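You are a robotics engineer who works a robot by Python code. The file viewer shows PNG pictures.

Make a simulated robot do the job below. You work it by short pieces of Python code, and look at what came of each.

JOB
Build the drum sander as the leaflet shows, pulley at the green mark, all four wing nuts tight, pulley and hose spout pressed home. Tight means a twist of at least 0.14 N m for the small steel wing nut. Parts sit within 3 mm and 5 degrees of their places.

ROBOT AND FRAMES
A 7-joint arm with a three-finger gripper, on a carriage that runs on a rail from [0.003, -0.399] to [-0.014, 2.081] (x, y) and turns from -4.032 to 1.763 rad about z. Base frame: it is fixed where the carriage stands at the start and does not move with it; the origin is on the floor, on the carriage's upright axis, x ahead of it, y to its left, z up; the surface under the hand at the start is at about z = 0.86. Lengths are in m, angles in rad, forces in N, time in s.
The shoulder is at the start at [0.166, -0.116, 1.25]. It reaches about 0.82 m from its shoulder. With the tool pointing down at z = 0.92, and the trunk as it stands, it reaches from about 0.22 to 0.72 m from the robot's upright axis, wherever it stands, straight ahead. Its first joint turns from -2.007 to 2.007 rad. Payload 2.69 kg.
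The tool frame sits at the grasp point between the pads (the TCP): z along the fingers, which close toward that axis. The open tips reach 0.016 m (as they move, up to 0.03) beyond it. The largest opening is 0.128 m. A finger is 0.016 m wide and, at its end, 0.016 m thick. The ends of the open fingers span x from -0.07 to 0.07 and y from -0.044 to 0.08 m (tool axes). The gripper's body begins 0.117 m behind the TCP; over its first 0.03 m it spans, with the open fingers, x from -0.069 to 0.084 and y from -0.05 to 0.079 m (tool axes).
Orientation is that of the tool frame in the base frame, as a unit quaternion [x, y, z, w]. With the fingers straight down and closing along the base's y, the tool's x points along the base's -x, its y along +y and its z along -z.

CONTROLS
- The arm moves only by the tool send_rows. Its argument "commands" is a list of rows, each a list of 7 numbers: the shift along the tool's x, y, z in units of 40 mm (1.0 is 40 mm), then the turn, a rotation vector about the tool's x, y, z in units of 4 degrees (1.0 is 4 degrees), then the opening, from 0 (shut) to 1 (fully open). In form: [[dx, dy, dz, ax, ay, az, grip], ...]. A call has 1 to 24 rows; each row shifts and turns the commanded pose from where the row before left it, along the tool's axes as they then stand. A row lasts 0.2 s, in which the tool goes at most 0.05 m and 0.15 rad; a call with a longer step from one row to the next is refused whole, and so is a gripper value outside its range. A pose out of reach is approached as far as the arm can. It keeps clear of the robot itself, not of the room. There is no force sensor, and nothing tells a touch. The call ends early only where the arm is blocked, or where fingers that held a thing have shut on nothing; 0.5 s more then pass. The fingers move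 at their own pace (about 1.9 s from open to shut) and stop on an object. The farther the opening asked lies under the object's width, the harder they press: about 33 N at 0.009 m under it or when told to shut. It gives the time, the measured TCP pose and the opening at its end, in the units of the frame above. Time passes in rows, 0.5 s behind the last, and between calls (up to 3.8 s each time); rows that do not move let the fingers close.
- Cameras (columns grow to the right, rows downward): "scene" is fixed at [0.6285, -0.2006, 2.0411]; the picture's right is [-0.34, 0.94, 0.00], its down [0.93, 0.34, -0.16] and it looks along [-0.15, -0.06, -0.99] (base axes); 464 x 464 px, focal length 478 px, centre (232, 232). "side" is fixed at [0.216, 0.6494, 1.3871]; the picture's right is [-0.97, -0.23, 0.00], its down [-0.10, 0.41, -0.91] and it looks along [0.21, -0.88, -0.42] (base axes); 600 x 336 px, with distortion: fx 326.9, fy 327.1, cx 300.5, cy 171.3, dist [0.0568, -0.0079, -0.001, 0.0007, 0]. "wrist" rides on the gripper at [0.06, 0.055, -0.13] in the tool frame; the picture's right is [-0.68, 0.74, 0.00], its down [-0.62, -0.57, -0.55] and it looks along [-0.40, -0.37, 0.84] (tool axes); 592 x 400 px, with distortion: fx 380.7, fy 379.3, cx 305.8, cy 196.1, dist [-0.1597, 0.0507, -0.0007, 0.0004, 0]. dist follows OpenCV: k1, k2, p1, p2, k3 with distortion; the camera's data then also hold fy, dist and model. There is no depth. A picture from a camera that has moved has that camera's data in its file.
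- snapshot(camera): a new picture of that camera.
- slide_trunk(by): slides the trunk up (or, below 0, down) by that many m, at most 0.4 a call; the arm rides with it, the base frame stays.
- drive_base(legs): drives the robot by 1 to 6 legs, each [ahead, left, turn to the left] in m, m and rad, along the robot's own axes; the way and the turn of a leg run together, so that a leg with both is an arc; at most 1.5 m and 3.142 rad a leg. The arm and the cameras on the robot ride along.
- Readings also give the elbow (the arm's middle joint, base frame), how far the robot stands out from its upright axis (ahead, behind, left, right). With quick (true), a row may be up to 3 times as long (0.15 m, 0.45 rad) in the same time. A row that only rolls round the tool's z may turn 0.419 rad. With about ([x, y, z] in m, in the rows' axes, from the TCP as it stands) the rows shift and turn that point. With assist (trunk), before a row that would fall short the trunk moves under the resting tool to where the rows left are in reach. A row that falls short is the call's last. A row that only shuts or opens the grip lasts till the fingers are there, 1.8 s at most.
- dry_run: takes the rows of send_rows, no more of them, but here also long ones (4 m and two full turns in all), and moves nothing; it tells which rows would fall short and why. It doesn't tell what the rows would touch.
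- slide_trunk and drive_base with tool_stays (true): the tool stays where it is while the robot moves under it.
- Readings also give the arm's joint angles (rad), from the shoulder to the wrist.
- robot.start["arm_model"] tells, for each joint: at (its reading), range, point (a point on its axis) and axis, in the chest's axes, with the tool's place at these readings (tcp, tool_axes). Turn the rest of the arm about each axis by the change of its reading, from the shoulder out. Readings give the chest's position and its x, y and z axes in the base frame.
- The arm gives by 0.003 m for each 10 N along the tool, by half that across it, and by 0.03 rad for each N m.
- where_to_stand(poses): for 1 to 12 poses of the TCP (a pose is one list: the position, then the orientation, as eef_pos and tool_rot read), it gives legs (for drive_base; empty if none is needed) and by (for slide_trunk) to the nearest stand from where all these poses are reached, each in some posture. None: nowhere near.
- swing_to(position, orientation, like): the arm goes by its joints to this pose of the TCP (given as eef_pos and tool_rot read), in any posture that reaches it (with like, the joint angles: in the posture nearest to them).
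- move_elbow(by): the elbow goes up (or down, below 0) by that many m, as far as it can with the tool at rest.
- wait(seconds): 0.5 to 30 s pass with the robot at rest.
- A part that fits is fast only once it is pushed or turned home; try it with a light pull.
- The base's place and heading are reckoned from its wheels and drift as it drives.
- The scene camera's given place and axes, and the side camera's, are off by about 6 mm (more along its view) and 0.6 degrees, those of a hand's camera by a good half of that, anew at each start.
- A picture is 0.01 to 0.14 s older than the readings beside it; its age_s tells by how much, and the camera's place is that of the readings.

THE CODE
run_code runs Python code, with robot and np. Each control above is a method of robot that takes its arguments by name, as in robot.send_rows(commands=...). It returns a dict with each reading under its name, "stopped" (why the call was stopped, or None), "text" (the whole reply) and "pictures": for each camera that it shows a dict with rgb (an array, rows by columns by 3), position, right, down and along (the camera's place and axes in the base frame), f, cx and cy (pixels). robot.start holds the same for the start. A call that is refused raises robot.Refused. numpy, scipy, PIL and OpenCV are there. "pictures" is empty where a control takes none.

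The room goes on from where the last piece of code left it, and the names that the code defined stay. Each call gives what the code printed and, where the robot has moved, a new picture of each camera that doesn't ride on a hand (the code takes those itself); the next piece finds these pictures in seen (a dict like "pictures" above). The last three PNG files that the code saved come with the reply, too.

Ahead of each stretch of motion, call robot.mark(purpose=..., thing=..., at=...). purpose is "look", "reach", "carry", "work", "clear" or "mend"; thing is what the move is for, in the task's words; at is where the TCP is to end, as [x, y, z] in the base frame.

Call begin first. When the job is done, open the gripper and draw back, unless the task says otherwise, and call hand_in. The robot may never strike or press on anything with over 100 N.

Request:
begin()

```text
The code runs in /workdir/runs/start0.
clock: 0.0
eef_pos: [0.4209, -0.3014, 1.3408]
tool_rot: [0.001, 1.0, 0.001, 0.0]
gripper_width: 0.1281
joint angles: [0.827, -0.197, 0.201, 1.199, -0.754, 2.166, -1.384]
elbow: [0.237, -0.1693, 1.5431]
trunk travel left (down, up): [-0.887, 0.103]
robot x, y, heading: [0.0019, -0.0011, -0.001]
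stands out: [0.501, 0.218, 2.292, 0.61]
chest position: [-0.0008, -0.0001, 1.2711]
chest axes: [[1.0, 0.0, 0.0], [0.0, 1.0, 0.0], [0.0, 0.0, 1.0]]
at 0 s; pictures: scene, side
```

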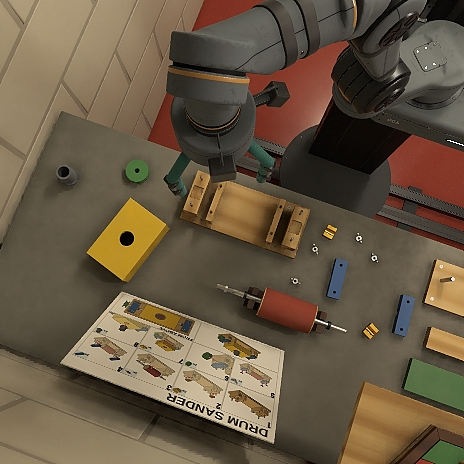

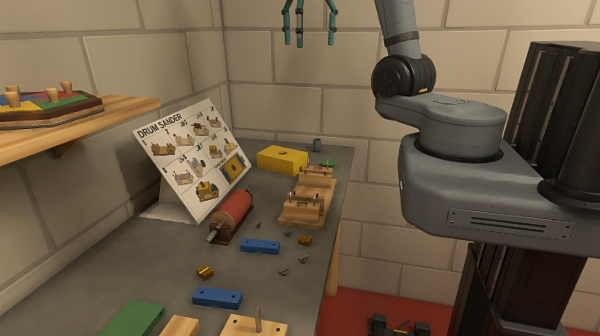

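```python
from PIL import Image
import cv2, json
print(robot.start.keys())
for k,v in robot.start.items():
    if k!='pictures': print(k, v)
def save(img,name,scale=1,crop=None):
    a=img
    if crop: a=a[crop[1]:crop[3],crop[0]:crop[2]]
    im=Image.fromarray(a)
    if scale!=1: im=im.resize((int(im.width*scale),int(im.height*scale)),Image.LANCZOS)
    im.save(name)
w=robot.snapshot(camera='wrist')
print(w.keys()); p=w['pictures']['wrist']
print({k:v for k,v in p.items() if k!='rgb'})
save(p['rgb'],'w.png',2)
P=robot.start['pictures']
save(P['scene']['rgb'],'s.png',3)
save(P['side']['rgb'],'d.png',2.5)
for c in P: print({k:v for k,v in P[c].items() if k!='rgb'})
```

```text
dict_keys(['stopped', 'text', 'clock', 'eef_pos', 'tool_rot', 'gripper_width', 'joint angles', 'elbow', 'trunk travel left (down, up)', 'robot x, y, heading', 'stands out', 'chest position', 'chest axes', 'pictures', 'arm_model'])
stopped None
text clock: 0.0
eef_pos: [0.4209, -0.3014, 1.3408]
tool_rot: [0.001, 1.0, 0.001, 0.0]
gripper_width: 0.1281
joint angles: [0.827, -0.197, 0.201, 1.199, -0.754, 2.166, -1.384]
elbow: [0.237, -0.1693, 1.5431]
trunk travel left (down, up): [-0.887, 0.103]
robot x, y, heading: [0.0019, -0.0011, -0.001]
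stands out: [0.501, 0.218, 2.292, 0.61]
chest position: [-0.0008, -0.0001, 1.2711]
chest axes: [[1.0, 0.0, 0.0], [0.0, 1.0, 0.0], [0.0, 0.0, 1.0]]
clock 0.0
eef_pos [0.4209, -0.3014, 1.3408]
tool_rot [0.001, 1.0, 0.001, 0.0]
gripper_width 0.1281
joint angles [0.827, -0.197, 0.201, 1.199, -0.754, 2.166, -1.384]
elbow [0.237, -0.1693, 1.5431]
trunk travel left (down, up) [-0.887, 0.103]
robot x, y, heading [0.0019, -0.0011, -0.001]
stands out [0.501, 0.218, 2.292, 0.61]
chest position [-0.0008, -0.0001, 1.2711]
chest axes [[1.0, 0.0, 0.0], [0.0, 1.0, 0.0], [0.0, 0.0, 1.0]]
arm_model {'at': [0.82816, -0.19792, 0.20036, 1.19834, -0.75451, 2.1656, -1.38457], 'range': [[-1.95477, 1.95477], [-2.35619, 2.35619], [-0.31416, 2.70526], [0.03491, 2.56563], [-2.86234, 2.86234], [-2.86234, 2.86234], [-3.00197, 3.00197]], 'point': [[0.06, 0.0, -0.1], [0.1662, -0.1157, -0.02], [0.1662, -0.1157, 0.0], [0.2402, -0.1696, 0.2745], [0.2947, -0.2094, 0.3218], [0.4209, -0.3014, 0.349], [0.421, -0.3014, 0.279]], 'axis': [[0.0, 0.0, -1.0], [0.0, 0.0, -1.0], [0.5892, 0.808, 0.0], [0.5892, 0.808, 0.0], [0.796, -0.5805, 0.1712], [0.8519, 0.1596, -0.4987], [0.0017, 0.0002, -1.0]], 'slides': [False, False, False, False, False, False, False], 'tcp': [0.4213, -0.3013, 0.069], 'tool_axes': [[-1.0, 0.001, -0.0016], [0.001, 1.0, 0.0002], [0.0017, 0.0002, -1.0]]}
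dict_keys(['stopped', 'text', 'taken', 'pictures'])
{'position': array([ 0.362 , -0.2462,  1.4673]), 'right': array([0.6772, 0.7358, 0.0011]), 'down': array([ 0.6148, -0.5667,  0.5485]), 'along': array([ 0.4041, -0.3708, -0.8362]), 'f': 380.7, 'cx': 305.8, 'cy': 196.1, 'fy': 379.3, 'dist': array([-0.1597,  0.0507, -0.0007,  0.0004,  0.    ]), 'model': 'radial', 'age_s': 0.031}
{'position': array([ 0.6285, -0.2006,  2.0411]), 'right': array([-0.343 ,  0.9393,  0.    ]), 'down': array([ 0.9268,  0.3384, -0.163 ]), 'along': array([-0.1531, -0.0559, -0.9866]), 'f': 478.4, 'cx': 232.0, 'cy': 232.0, 'age_s': 0.026}
{'position': array([ 0.362 , -0.2462,  1.4673]), 'right': array([0.6772, 0.7358, 0.0011]), 'down': array([ 0.6148, -0.5667,  0.5485]), 'along': array([ 0.4041, -0.3708, -0.8362]), 'f': 380.7, 'cx': 305.8, 'cy': 196.1, 'fy': 379.3, 'dist': array([-0.1597,  0.0507, -0.0007,  0.0004,  0.    ]), 'model': 'radial', 'age_s': 0.031}
{'position': array([0.216 , 0.6494, 1.3871]), 'right': array([-0.9723, -0.2339,  0.    ]), 'down': array([-0.0977,  0.4062, -0.9085]), 'along': array([ 0.2125, -0.8833, -0.4178]), 'f': 326.9, 'cx': 300.5, 'cy': 171.3, 'fy': 327.1, 'dist': array([ 0.0568, -0.0079, -0.001 ,  0.0007,  0.    ]), 'model': 'radial', 'age_s': 0.035}
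at 0 s; pictures: w.png, s.png, d.png
```

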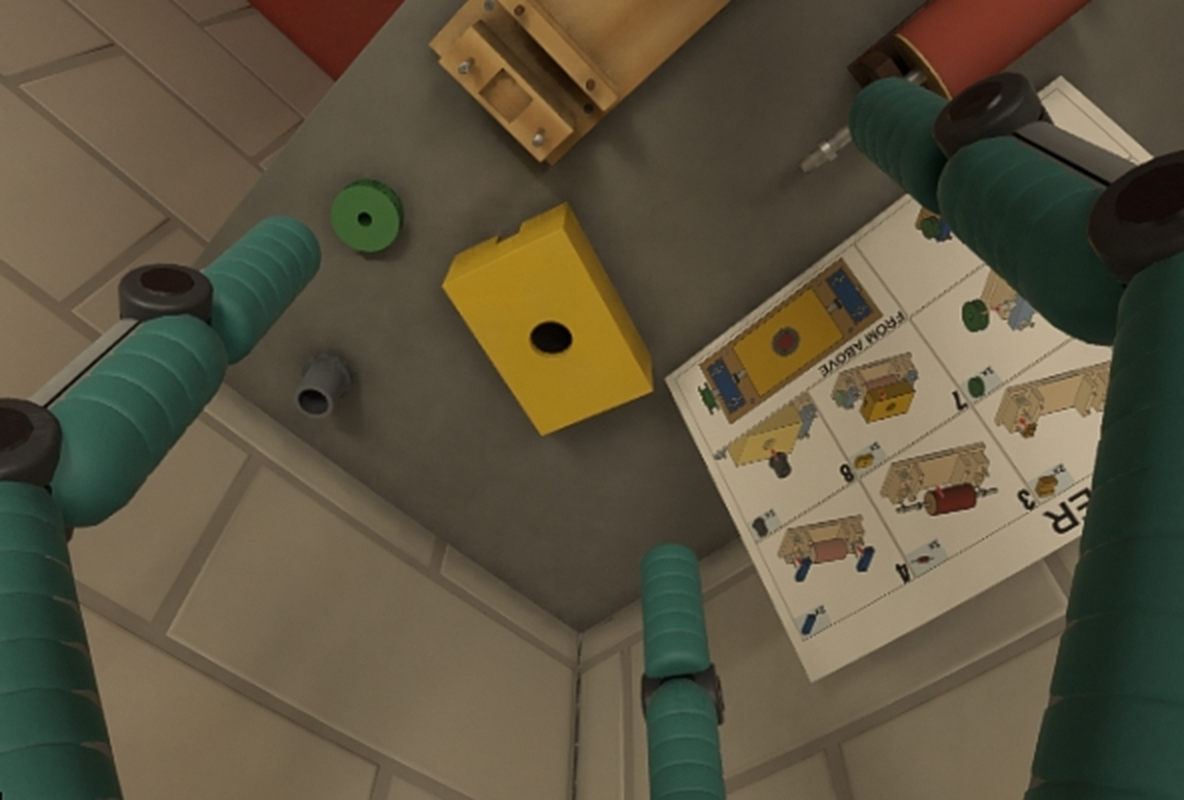

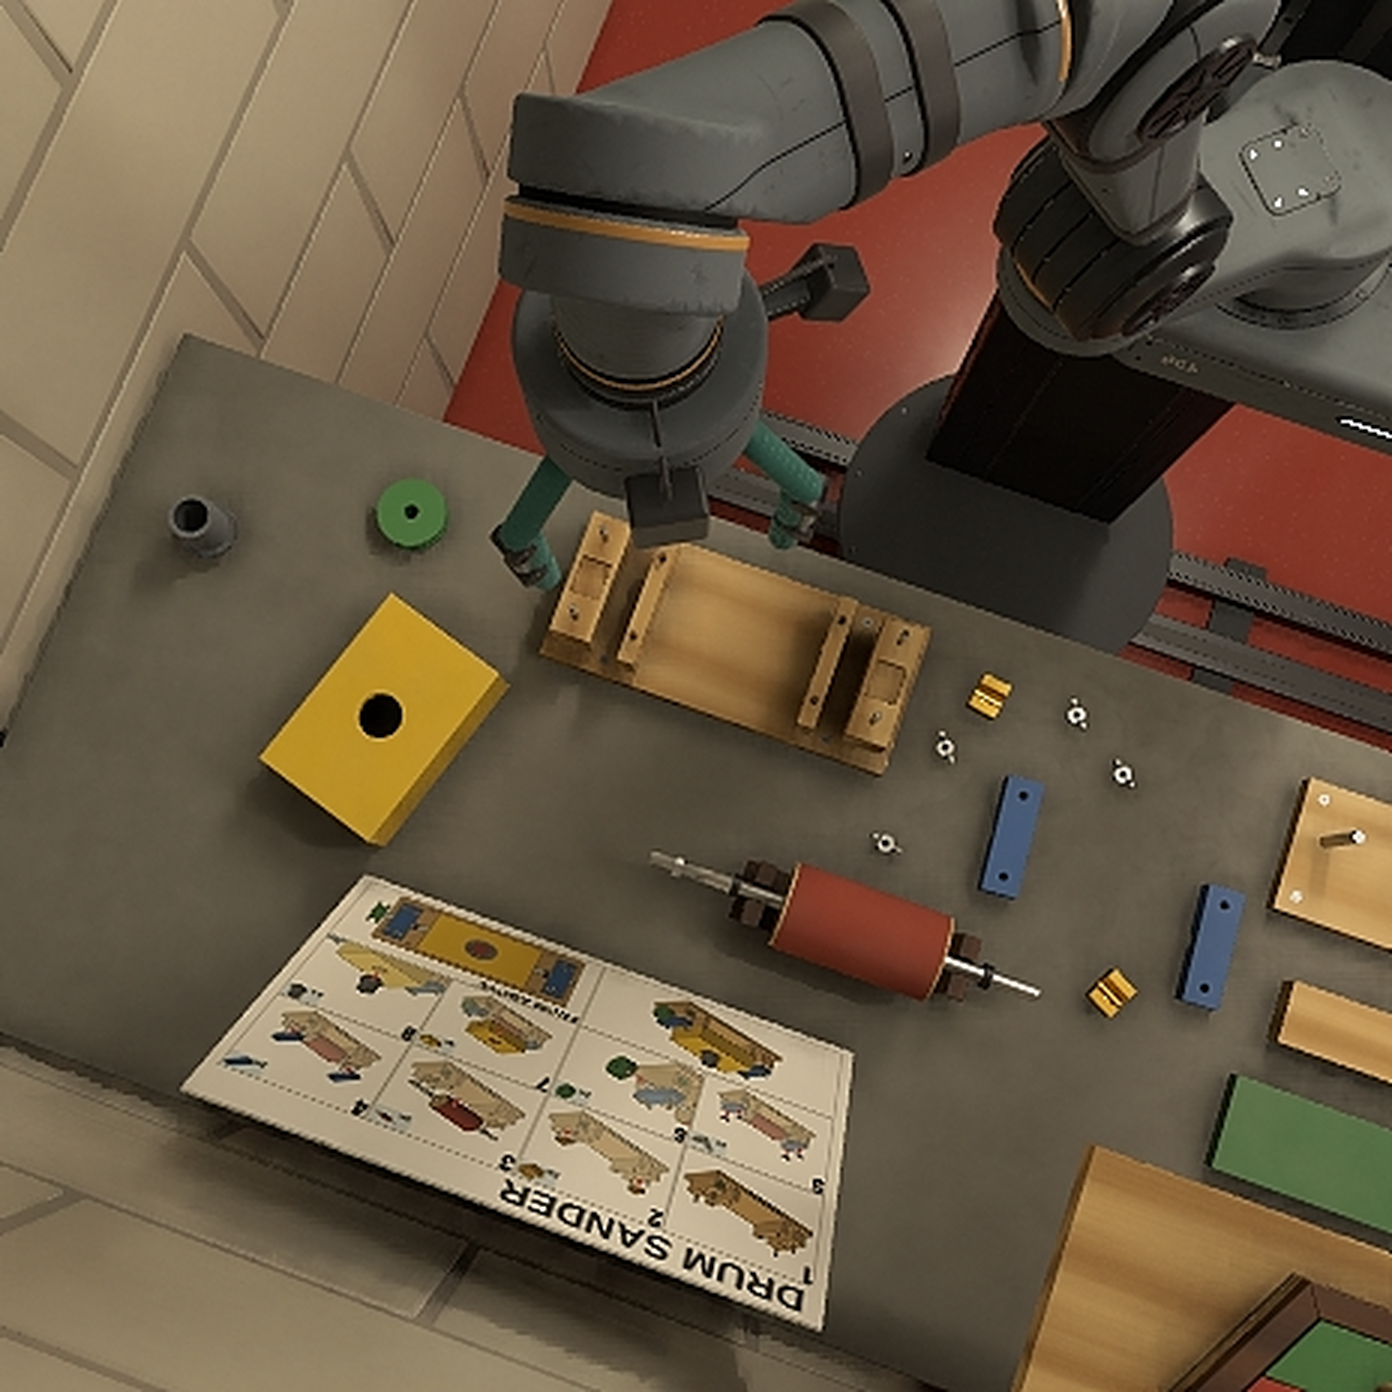

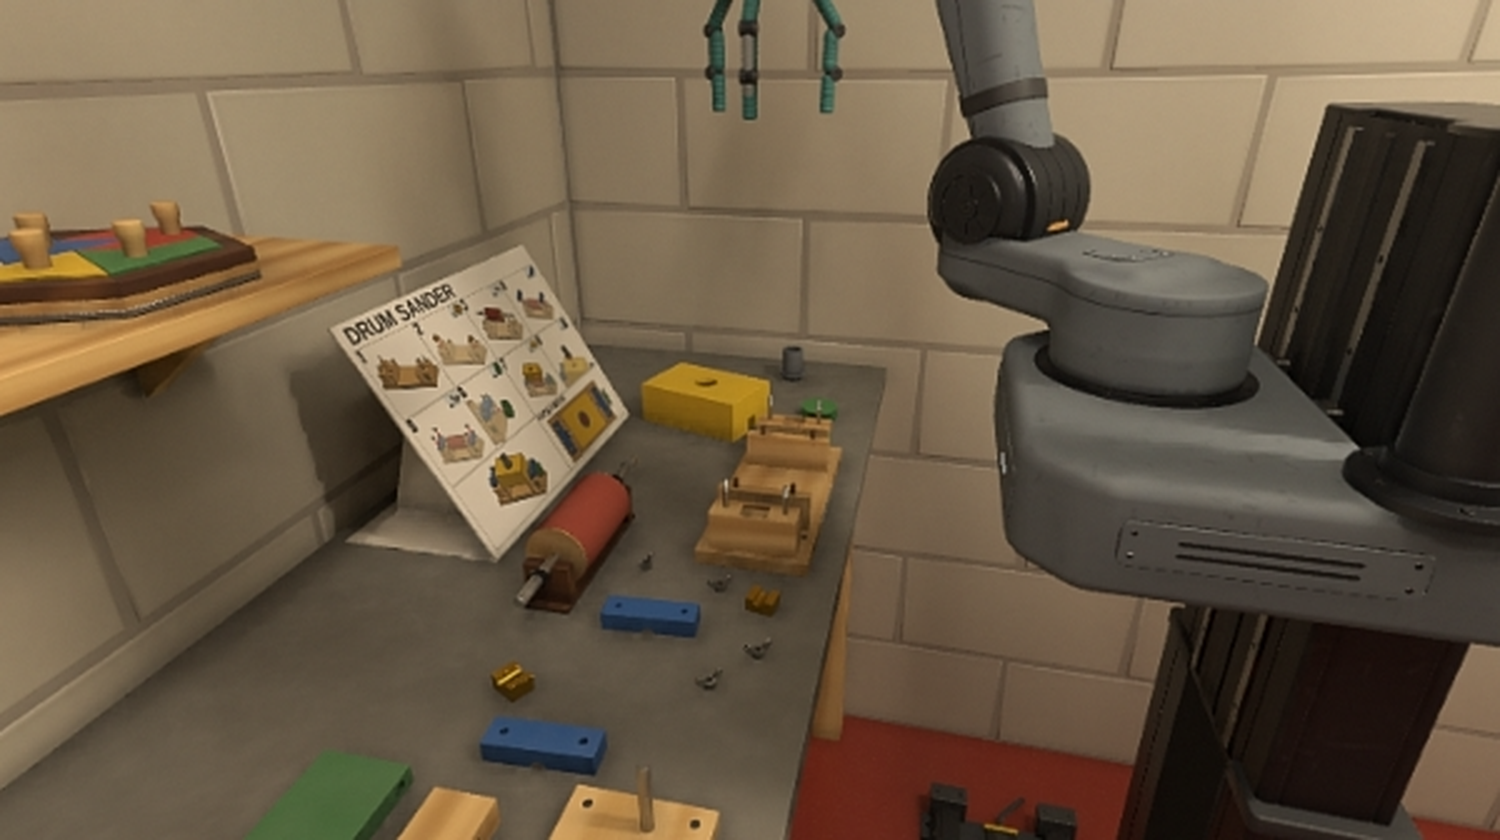

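```python
from scipy.spatial.transform import Rotation as Rot
def cam_R(c): 
    M=np.array([c['right'],c['down'],c['along']]).T
    U,_,Vt=np.linalg.svd(M); return U@Vt
def camK(c): return np.array([[c['f'],0,c['cx']],[0,c.get('fy',c['f']),c['cy']],[0,0,1.]])
def camD(c): return np.array(c.get('dist',np.zeros(5)),float)
def proj(c,X):
    X=np.asarray(X,float); sh=X.shape
    Xc=(X.reshape(-1,3)-c['position'])@cam_R(c)
    x=Xc[:,0]/Xc[:,2]; y=Xc[:,1]/Xc[:,2]
    k1,k2,p1,p2,k3=camD(c); r2=x*x+y*y
    rad=1+k1*r2+k2*r2*r2+k3*r2**3
    xd=x*rad+2*p1*x*y+p2*(r2+2*x*x); yd=y*rad+p1*(r2+2*y*y)+2*p2*x*y
    K=camK(c)
    return np.stack([K[0,0]*xd+K[0,2],K[1,1]*yd+K[1,2]],-1).reshape(sh[:-1]+(2,))
def ray(c,uv):
    n=cv2.undistortPointsIter(np.array(uv,float).reshape(-1,1,2),camK(c),camD(c),None,None,(3,100,1e-10)).reshape(2)
    d=cam_R(c)@np.array([n[0],n[1],1.]); return d/np.linalg.norm(d)
def bp(c,uv,z):
    d=ray(c,uv); o=np.array(c['position']); return o+d*(z-o[2])/d[2]
def tri(obs):
    A=np.zeros((3,3)); b=np.zeros(3)
    for c,uv in obs:
        d=ray(c,uv); M=np.eye(3)-np.outer(d,d); A+=M; b+=M@np.array(c['position'])
    X=np.linalg.solve(A,b)
    return X,[np.round(proj(c,X)-uv,1) for c,uv in obs]
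def snap(cam,n=1):
    ims=[robot.snapshot(camera=cam)['pictures'][cam] for i in range(n)]
    c=dict(ims[-1]); c['rgb']=np.clip(np.mean([i['rgb'].astype(float) for i in ims],0)+.5,0,255).astype(np.uint8)
    return c
import time
t=time.time()
r=robot.snapshot(camera='scene'); print(r['text'], r['taken'])
S0=snap('scene',6); D0=snap('side',6); W0=snap('wrist',6)
print(time.time()-t)
print(np.abs(S0['rgb'].astype(int)-P['scene']['rgb']).mean())
r=robot.snapshot(camera='scene'); print(r['text'], r['taken'])
def warp(c,quad,size):
    H=cv2.getPerspectiveTransform(np.float32(quad),np.float32([[0,0],[size[0],0],[size[0],size[1]],[0,size[1]]]))
    return cv2.warpPerspective(c['rgb'],H,size,flags=cv2.INTER_CUBIC)
save(warp(S0,np.array([[824,1331],[181,1090],[365,876],[853,1052]])/3-.33,(1500,1100)),'a.png')
save(warp(D0,np.array([[329,327],[523,245],[629,415],[496,560]])/2.5-.3,(1500,1100)),'b.png')
```

```text
taken 
5.55876612663269
0.6221032129409433
taken
at 0 s; pictures: a.png, b.png
```

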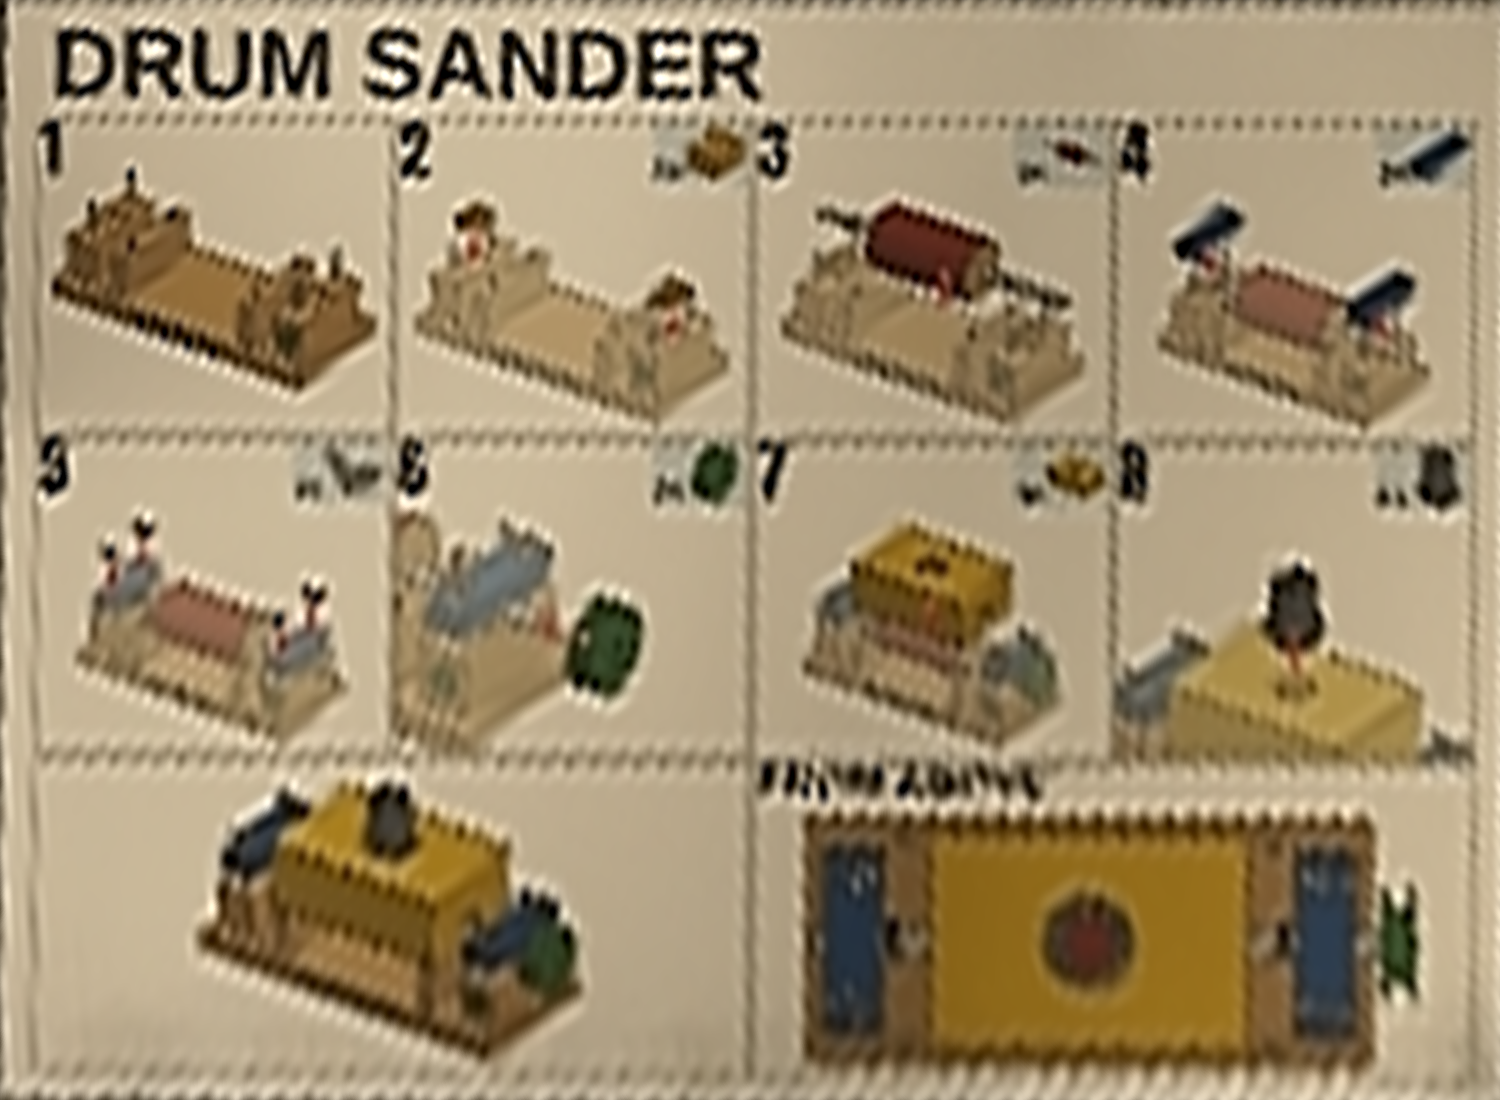

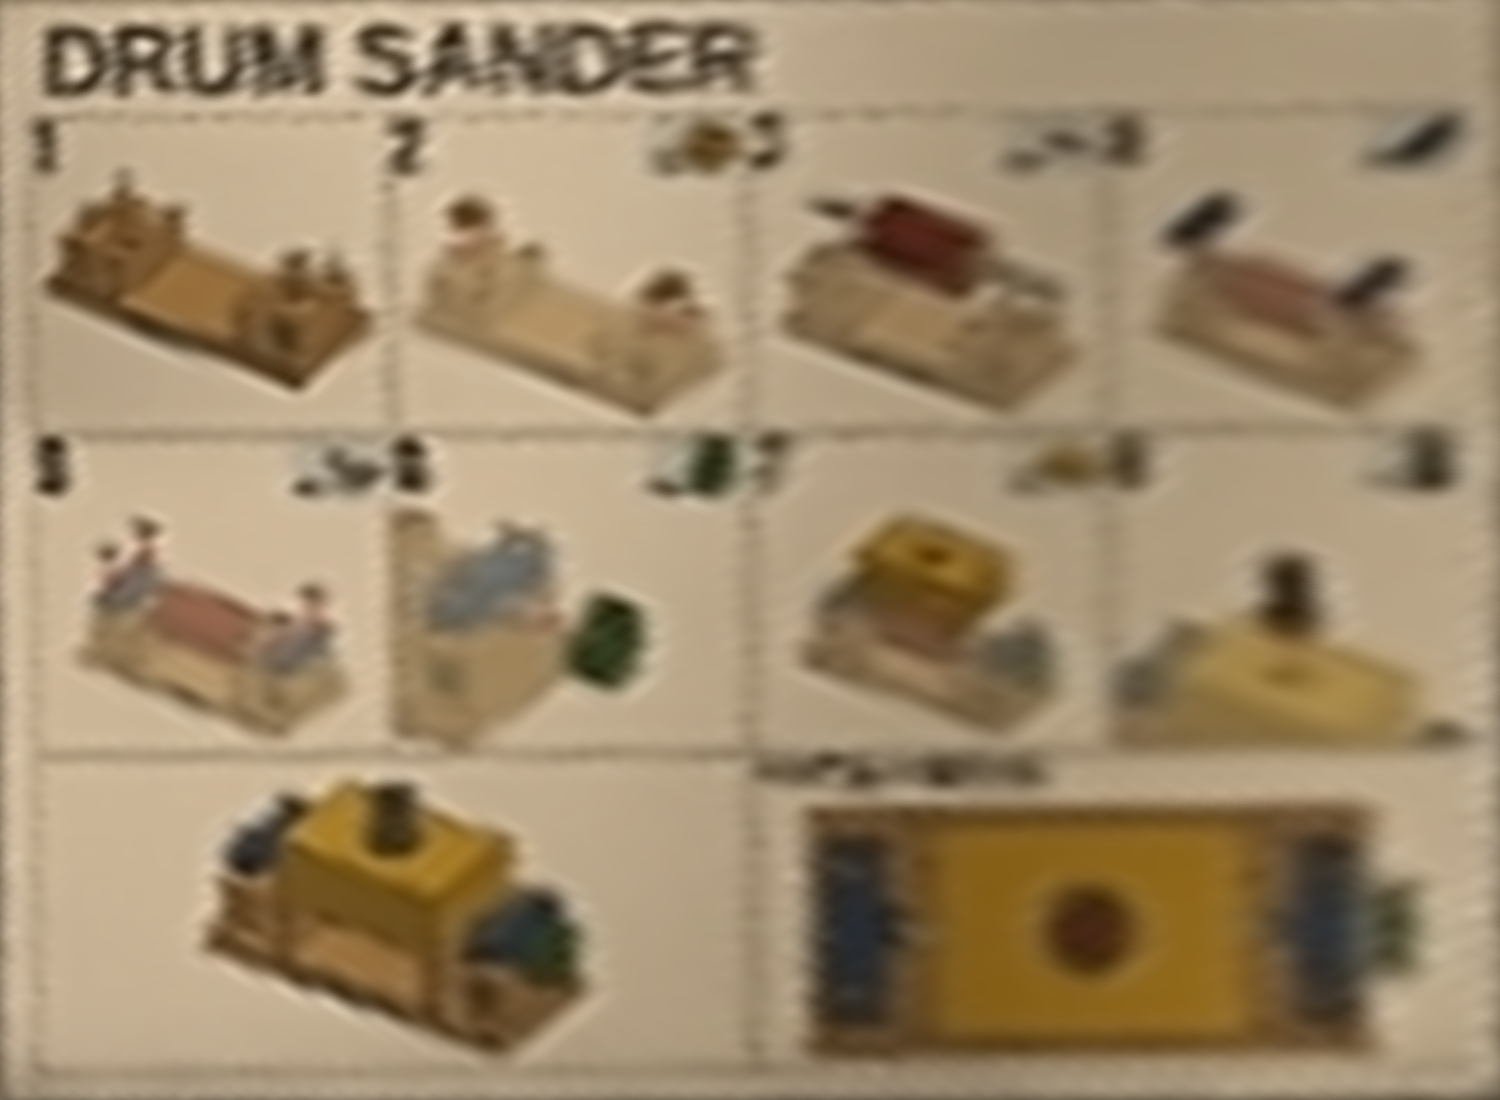

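```python
from PIL import ImageDraw
def zoom(c,box,scale,name=None,grid=10,pts=None,lines=None,gain=1.0):
    # enlarged crop with pixel coordinates on the border
    x0,y0,x1,y1=box
    M=np.array([[scale,0,-x0*scale],[0,scale,-y0*scale]],float)
    a=cv2.warpAffine(c['rgb'],M,(int((x1-x0)*scale),int((y1-y0)*scale)),flags=cv2.INTER_CUBIC)
    if gain!=1: a=np.clip(a.astype(float)*gain,0,255).astype(np.uint8)
    im=Image.fromarray(a); d=ImageDraw.Draw(im)
    if grid:
        for x in range(int(np.ceil(x0/grid))*grid,x1,grid):
            d.line([((x-x0)*scale,0),((x-x0)*scale,8)],fill=(0,255,255)); d.text(((x-x0)*scale+2,8),str(x),fill=(0,255,255))
        for y in range(int(np.ceil(y0/grid))*grid,y1,grid):
            d.line([(0,(y-y0)*scale),(8,(y-y0)*scale)],fill=(0,255,255)); d.text((10,(y-y0)*scale-4),str(y),fill=(0,255,255))
    if pts is not None:
        for X in pts:
            u=(proj(c,X)-[x0,y0])*scale
            d.line([(u[0]-5,u[1]),(u[0]+5,u[1])],fill=(255,0,255)); d.line([(u[0],u[1]-5),(u[0],u[1]+5)],fill=(255,0,255))
    if lines is not None:
        for L in lines:
            u=(proj(c,np.array(L))-[x0,y0])*scale
            d.line([tuple(q) for q in u],fill=(0,255,255))
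    if name: im.save(name)
    return im
def ortho(c,xr,yr,z,ppm,name=None,grid=0.01,gain=1.0,lines=None):
    # picture: right = +y, down = +x
    ys=np.arange(yr[0],yr[1],1/ppm); xs=np.arange(xr[0],xr[1],1/ppm)
    Y,X=np.meshgrid(ys,xs)
    uv=proj(c,np.stack([X,Y,np.full_like(X,z)],-1)).astype(np.float32)
    a=cv2.remap(c['rgb'],uv[...,0],uv[...,1],cv2.INTER_CUBIC)
    if gain!=1: a=np.clip(a.astype(float)*gain,0,255).astype(np.uint8)
    im=Image.fromarray(a); d=ImageDraw.Draw(im)
    if grid:
        gy=np.arange(np.ceil(yr[0]/grid)*grid,yr[1],grid); gx=np.arange(np.ceil(xr[0]/grid)*grid,xr[1],grid)
        for y in gy: d.text(((y-yr[0])*ppm-8,2),'%.0f'%(y*1000),fill=(0,255,255))
        for x in gx: d.text((2,(x-xr[0])*ppm-5),'%.0f'%(x*1000),fill=(0,255,255))
        for y in gy:
            for x in gx:
                u,v=(y-yr[0])*ppm,(x-xr[0])*ppm
                d.line([(u-2,v),(u+2,v)],fill=(0,255,255)); d.line([(u,v-2),(u,v+2)],fill=(0,255,255))
    if name: im.save(name)
    return im
ortho(S0,(0.2,0.72),(-0.7,0.3),0.86,1600,'a.png',grid=0.05)
zoom(S0,(170,160,330,270),9,'b.png')
zoom(D0,(180,130,350,320),7,'c.png',gain=1.4)
```

```text
at 0 s; pictures: a.png, b.png, c.png
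```

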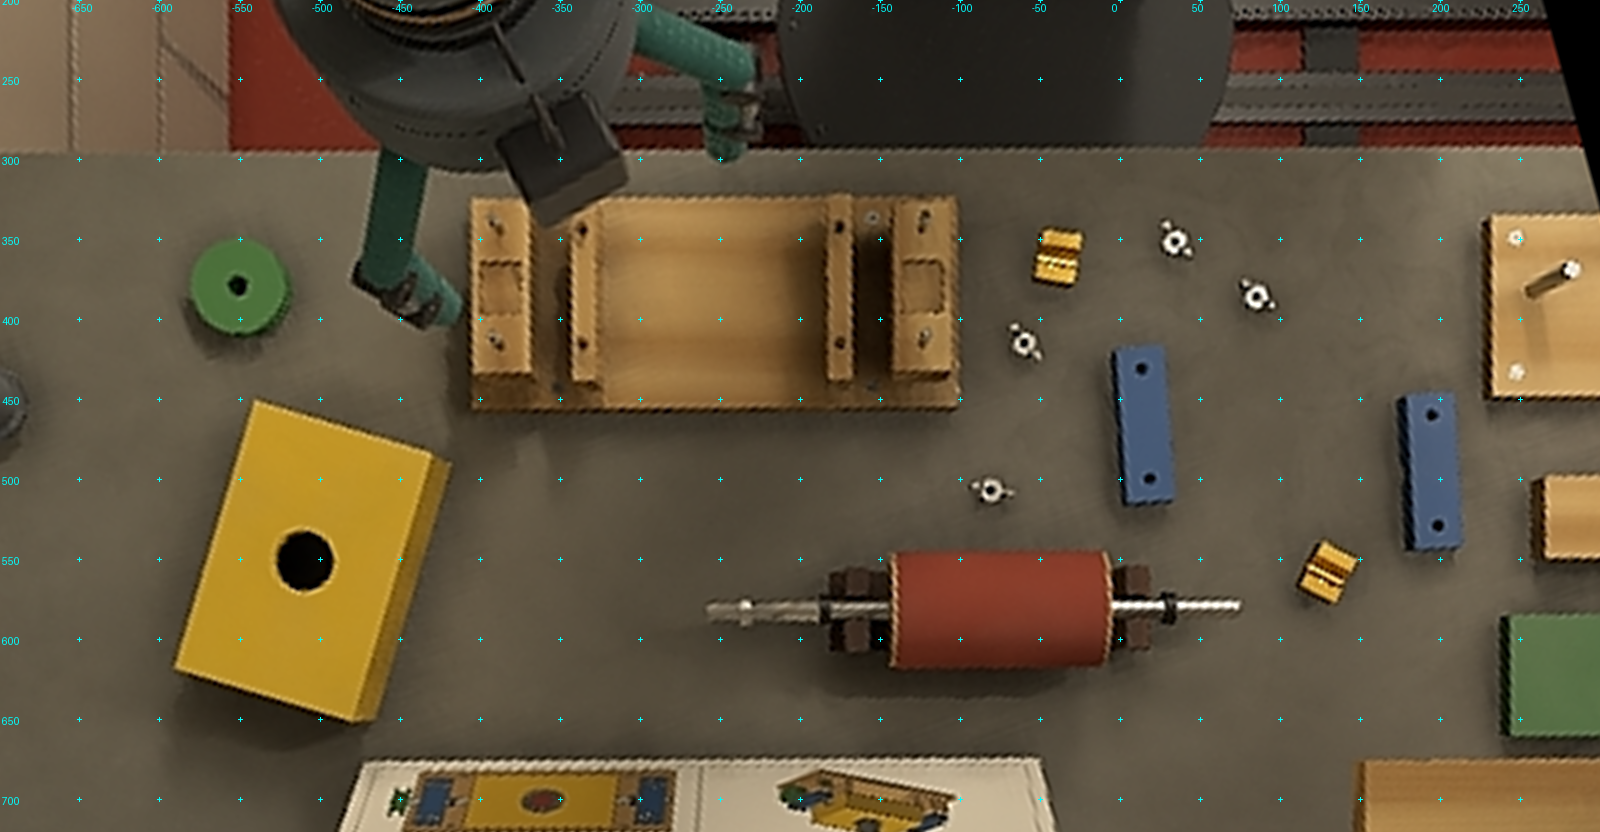

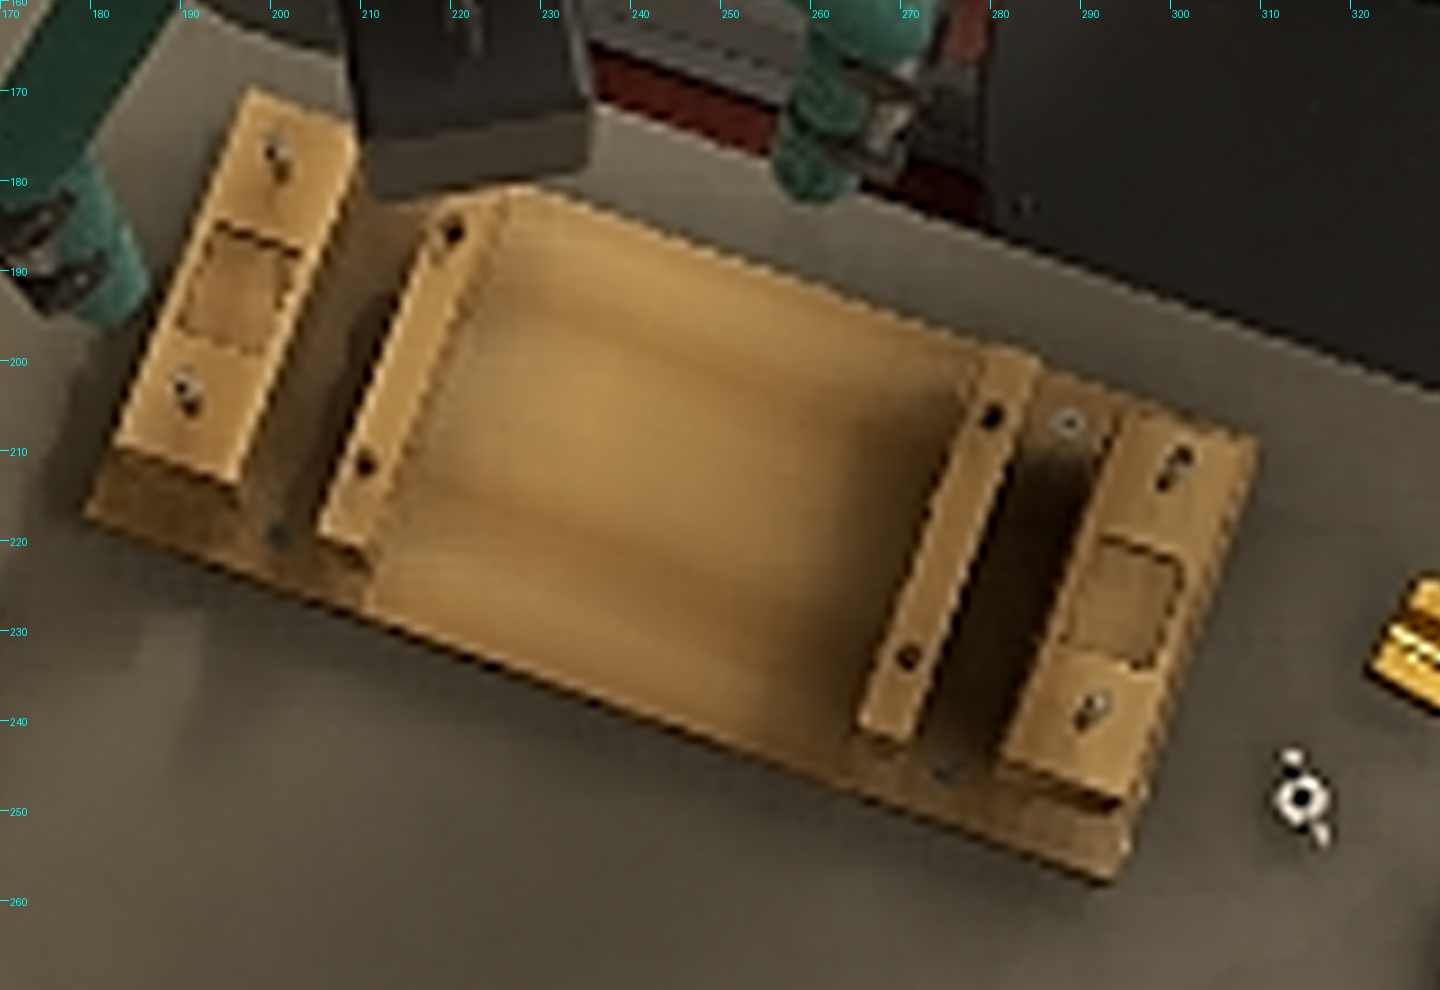

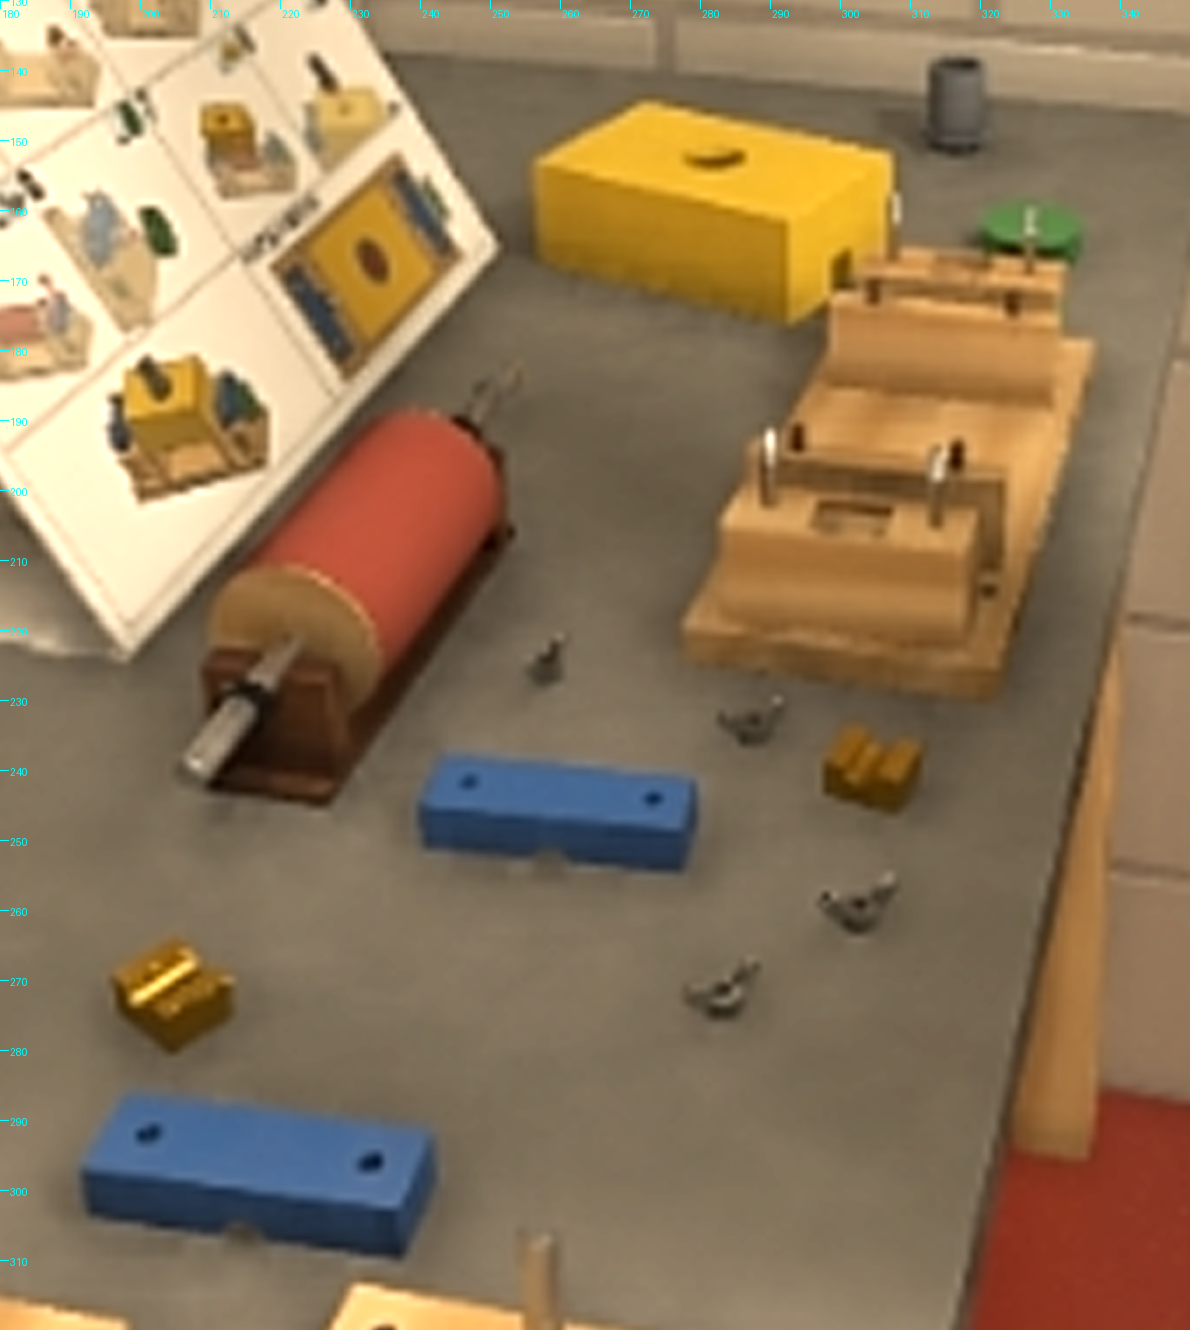

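```python
ortho(S0,(0.2,0.9),(-0.9,-0.3),0.86,2000,'a.png',grid=0.05)
zoom(W0,(130,0,350,230),6,'b.png',gain=1.4)
zoom(D0,(260,0,360,60),12,'c.png',gain=1.4)
Rt=Rot.from_quat(robot.start['tool_rot']).as_matrix(); pt=np.array(robot.start['eef_pos'])
print(Rt.T@(W0['position']-pt)); print(Rt.T@cam_R(W0))
print(repr(robot.start['tool_rot']),repr(robot.start['eef_pos']))
```

```text
[ 0.05901053  0.05533498 -0.12638947]
[[-6.75755807e-01 -6.15964706e-01 -4.04896987e-01]
 [ 7.37125448e-01 -5.64380315e-01 -3.71646249e-01]
 [ 4.05083507e-04 -5.49601983e-01  8.35426535e-01]]
[0.001, 1.0, 0.001, 0.0] [0.4209, -0.3014, 1.3408]
at 0 s; pictures: a.png, b.png, c.png
```

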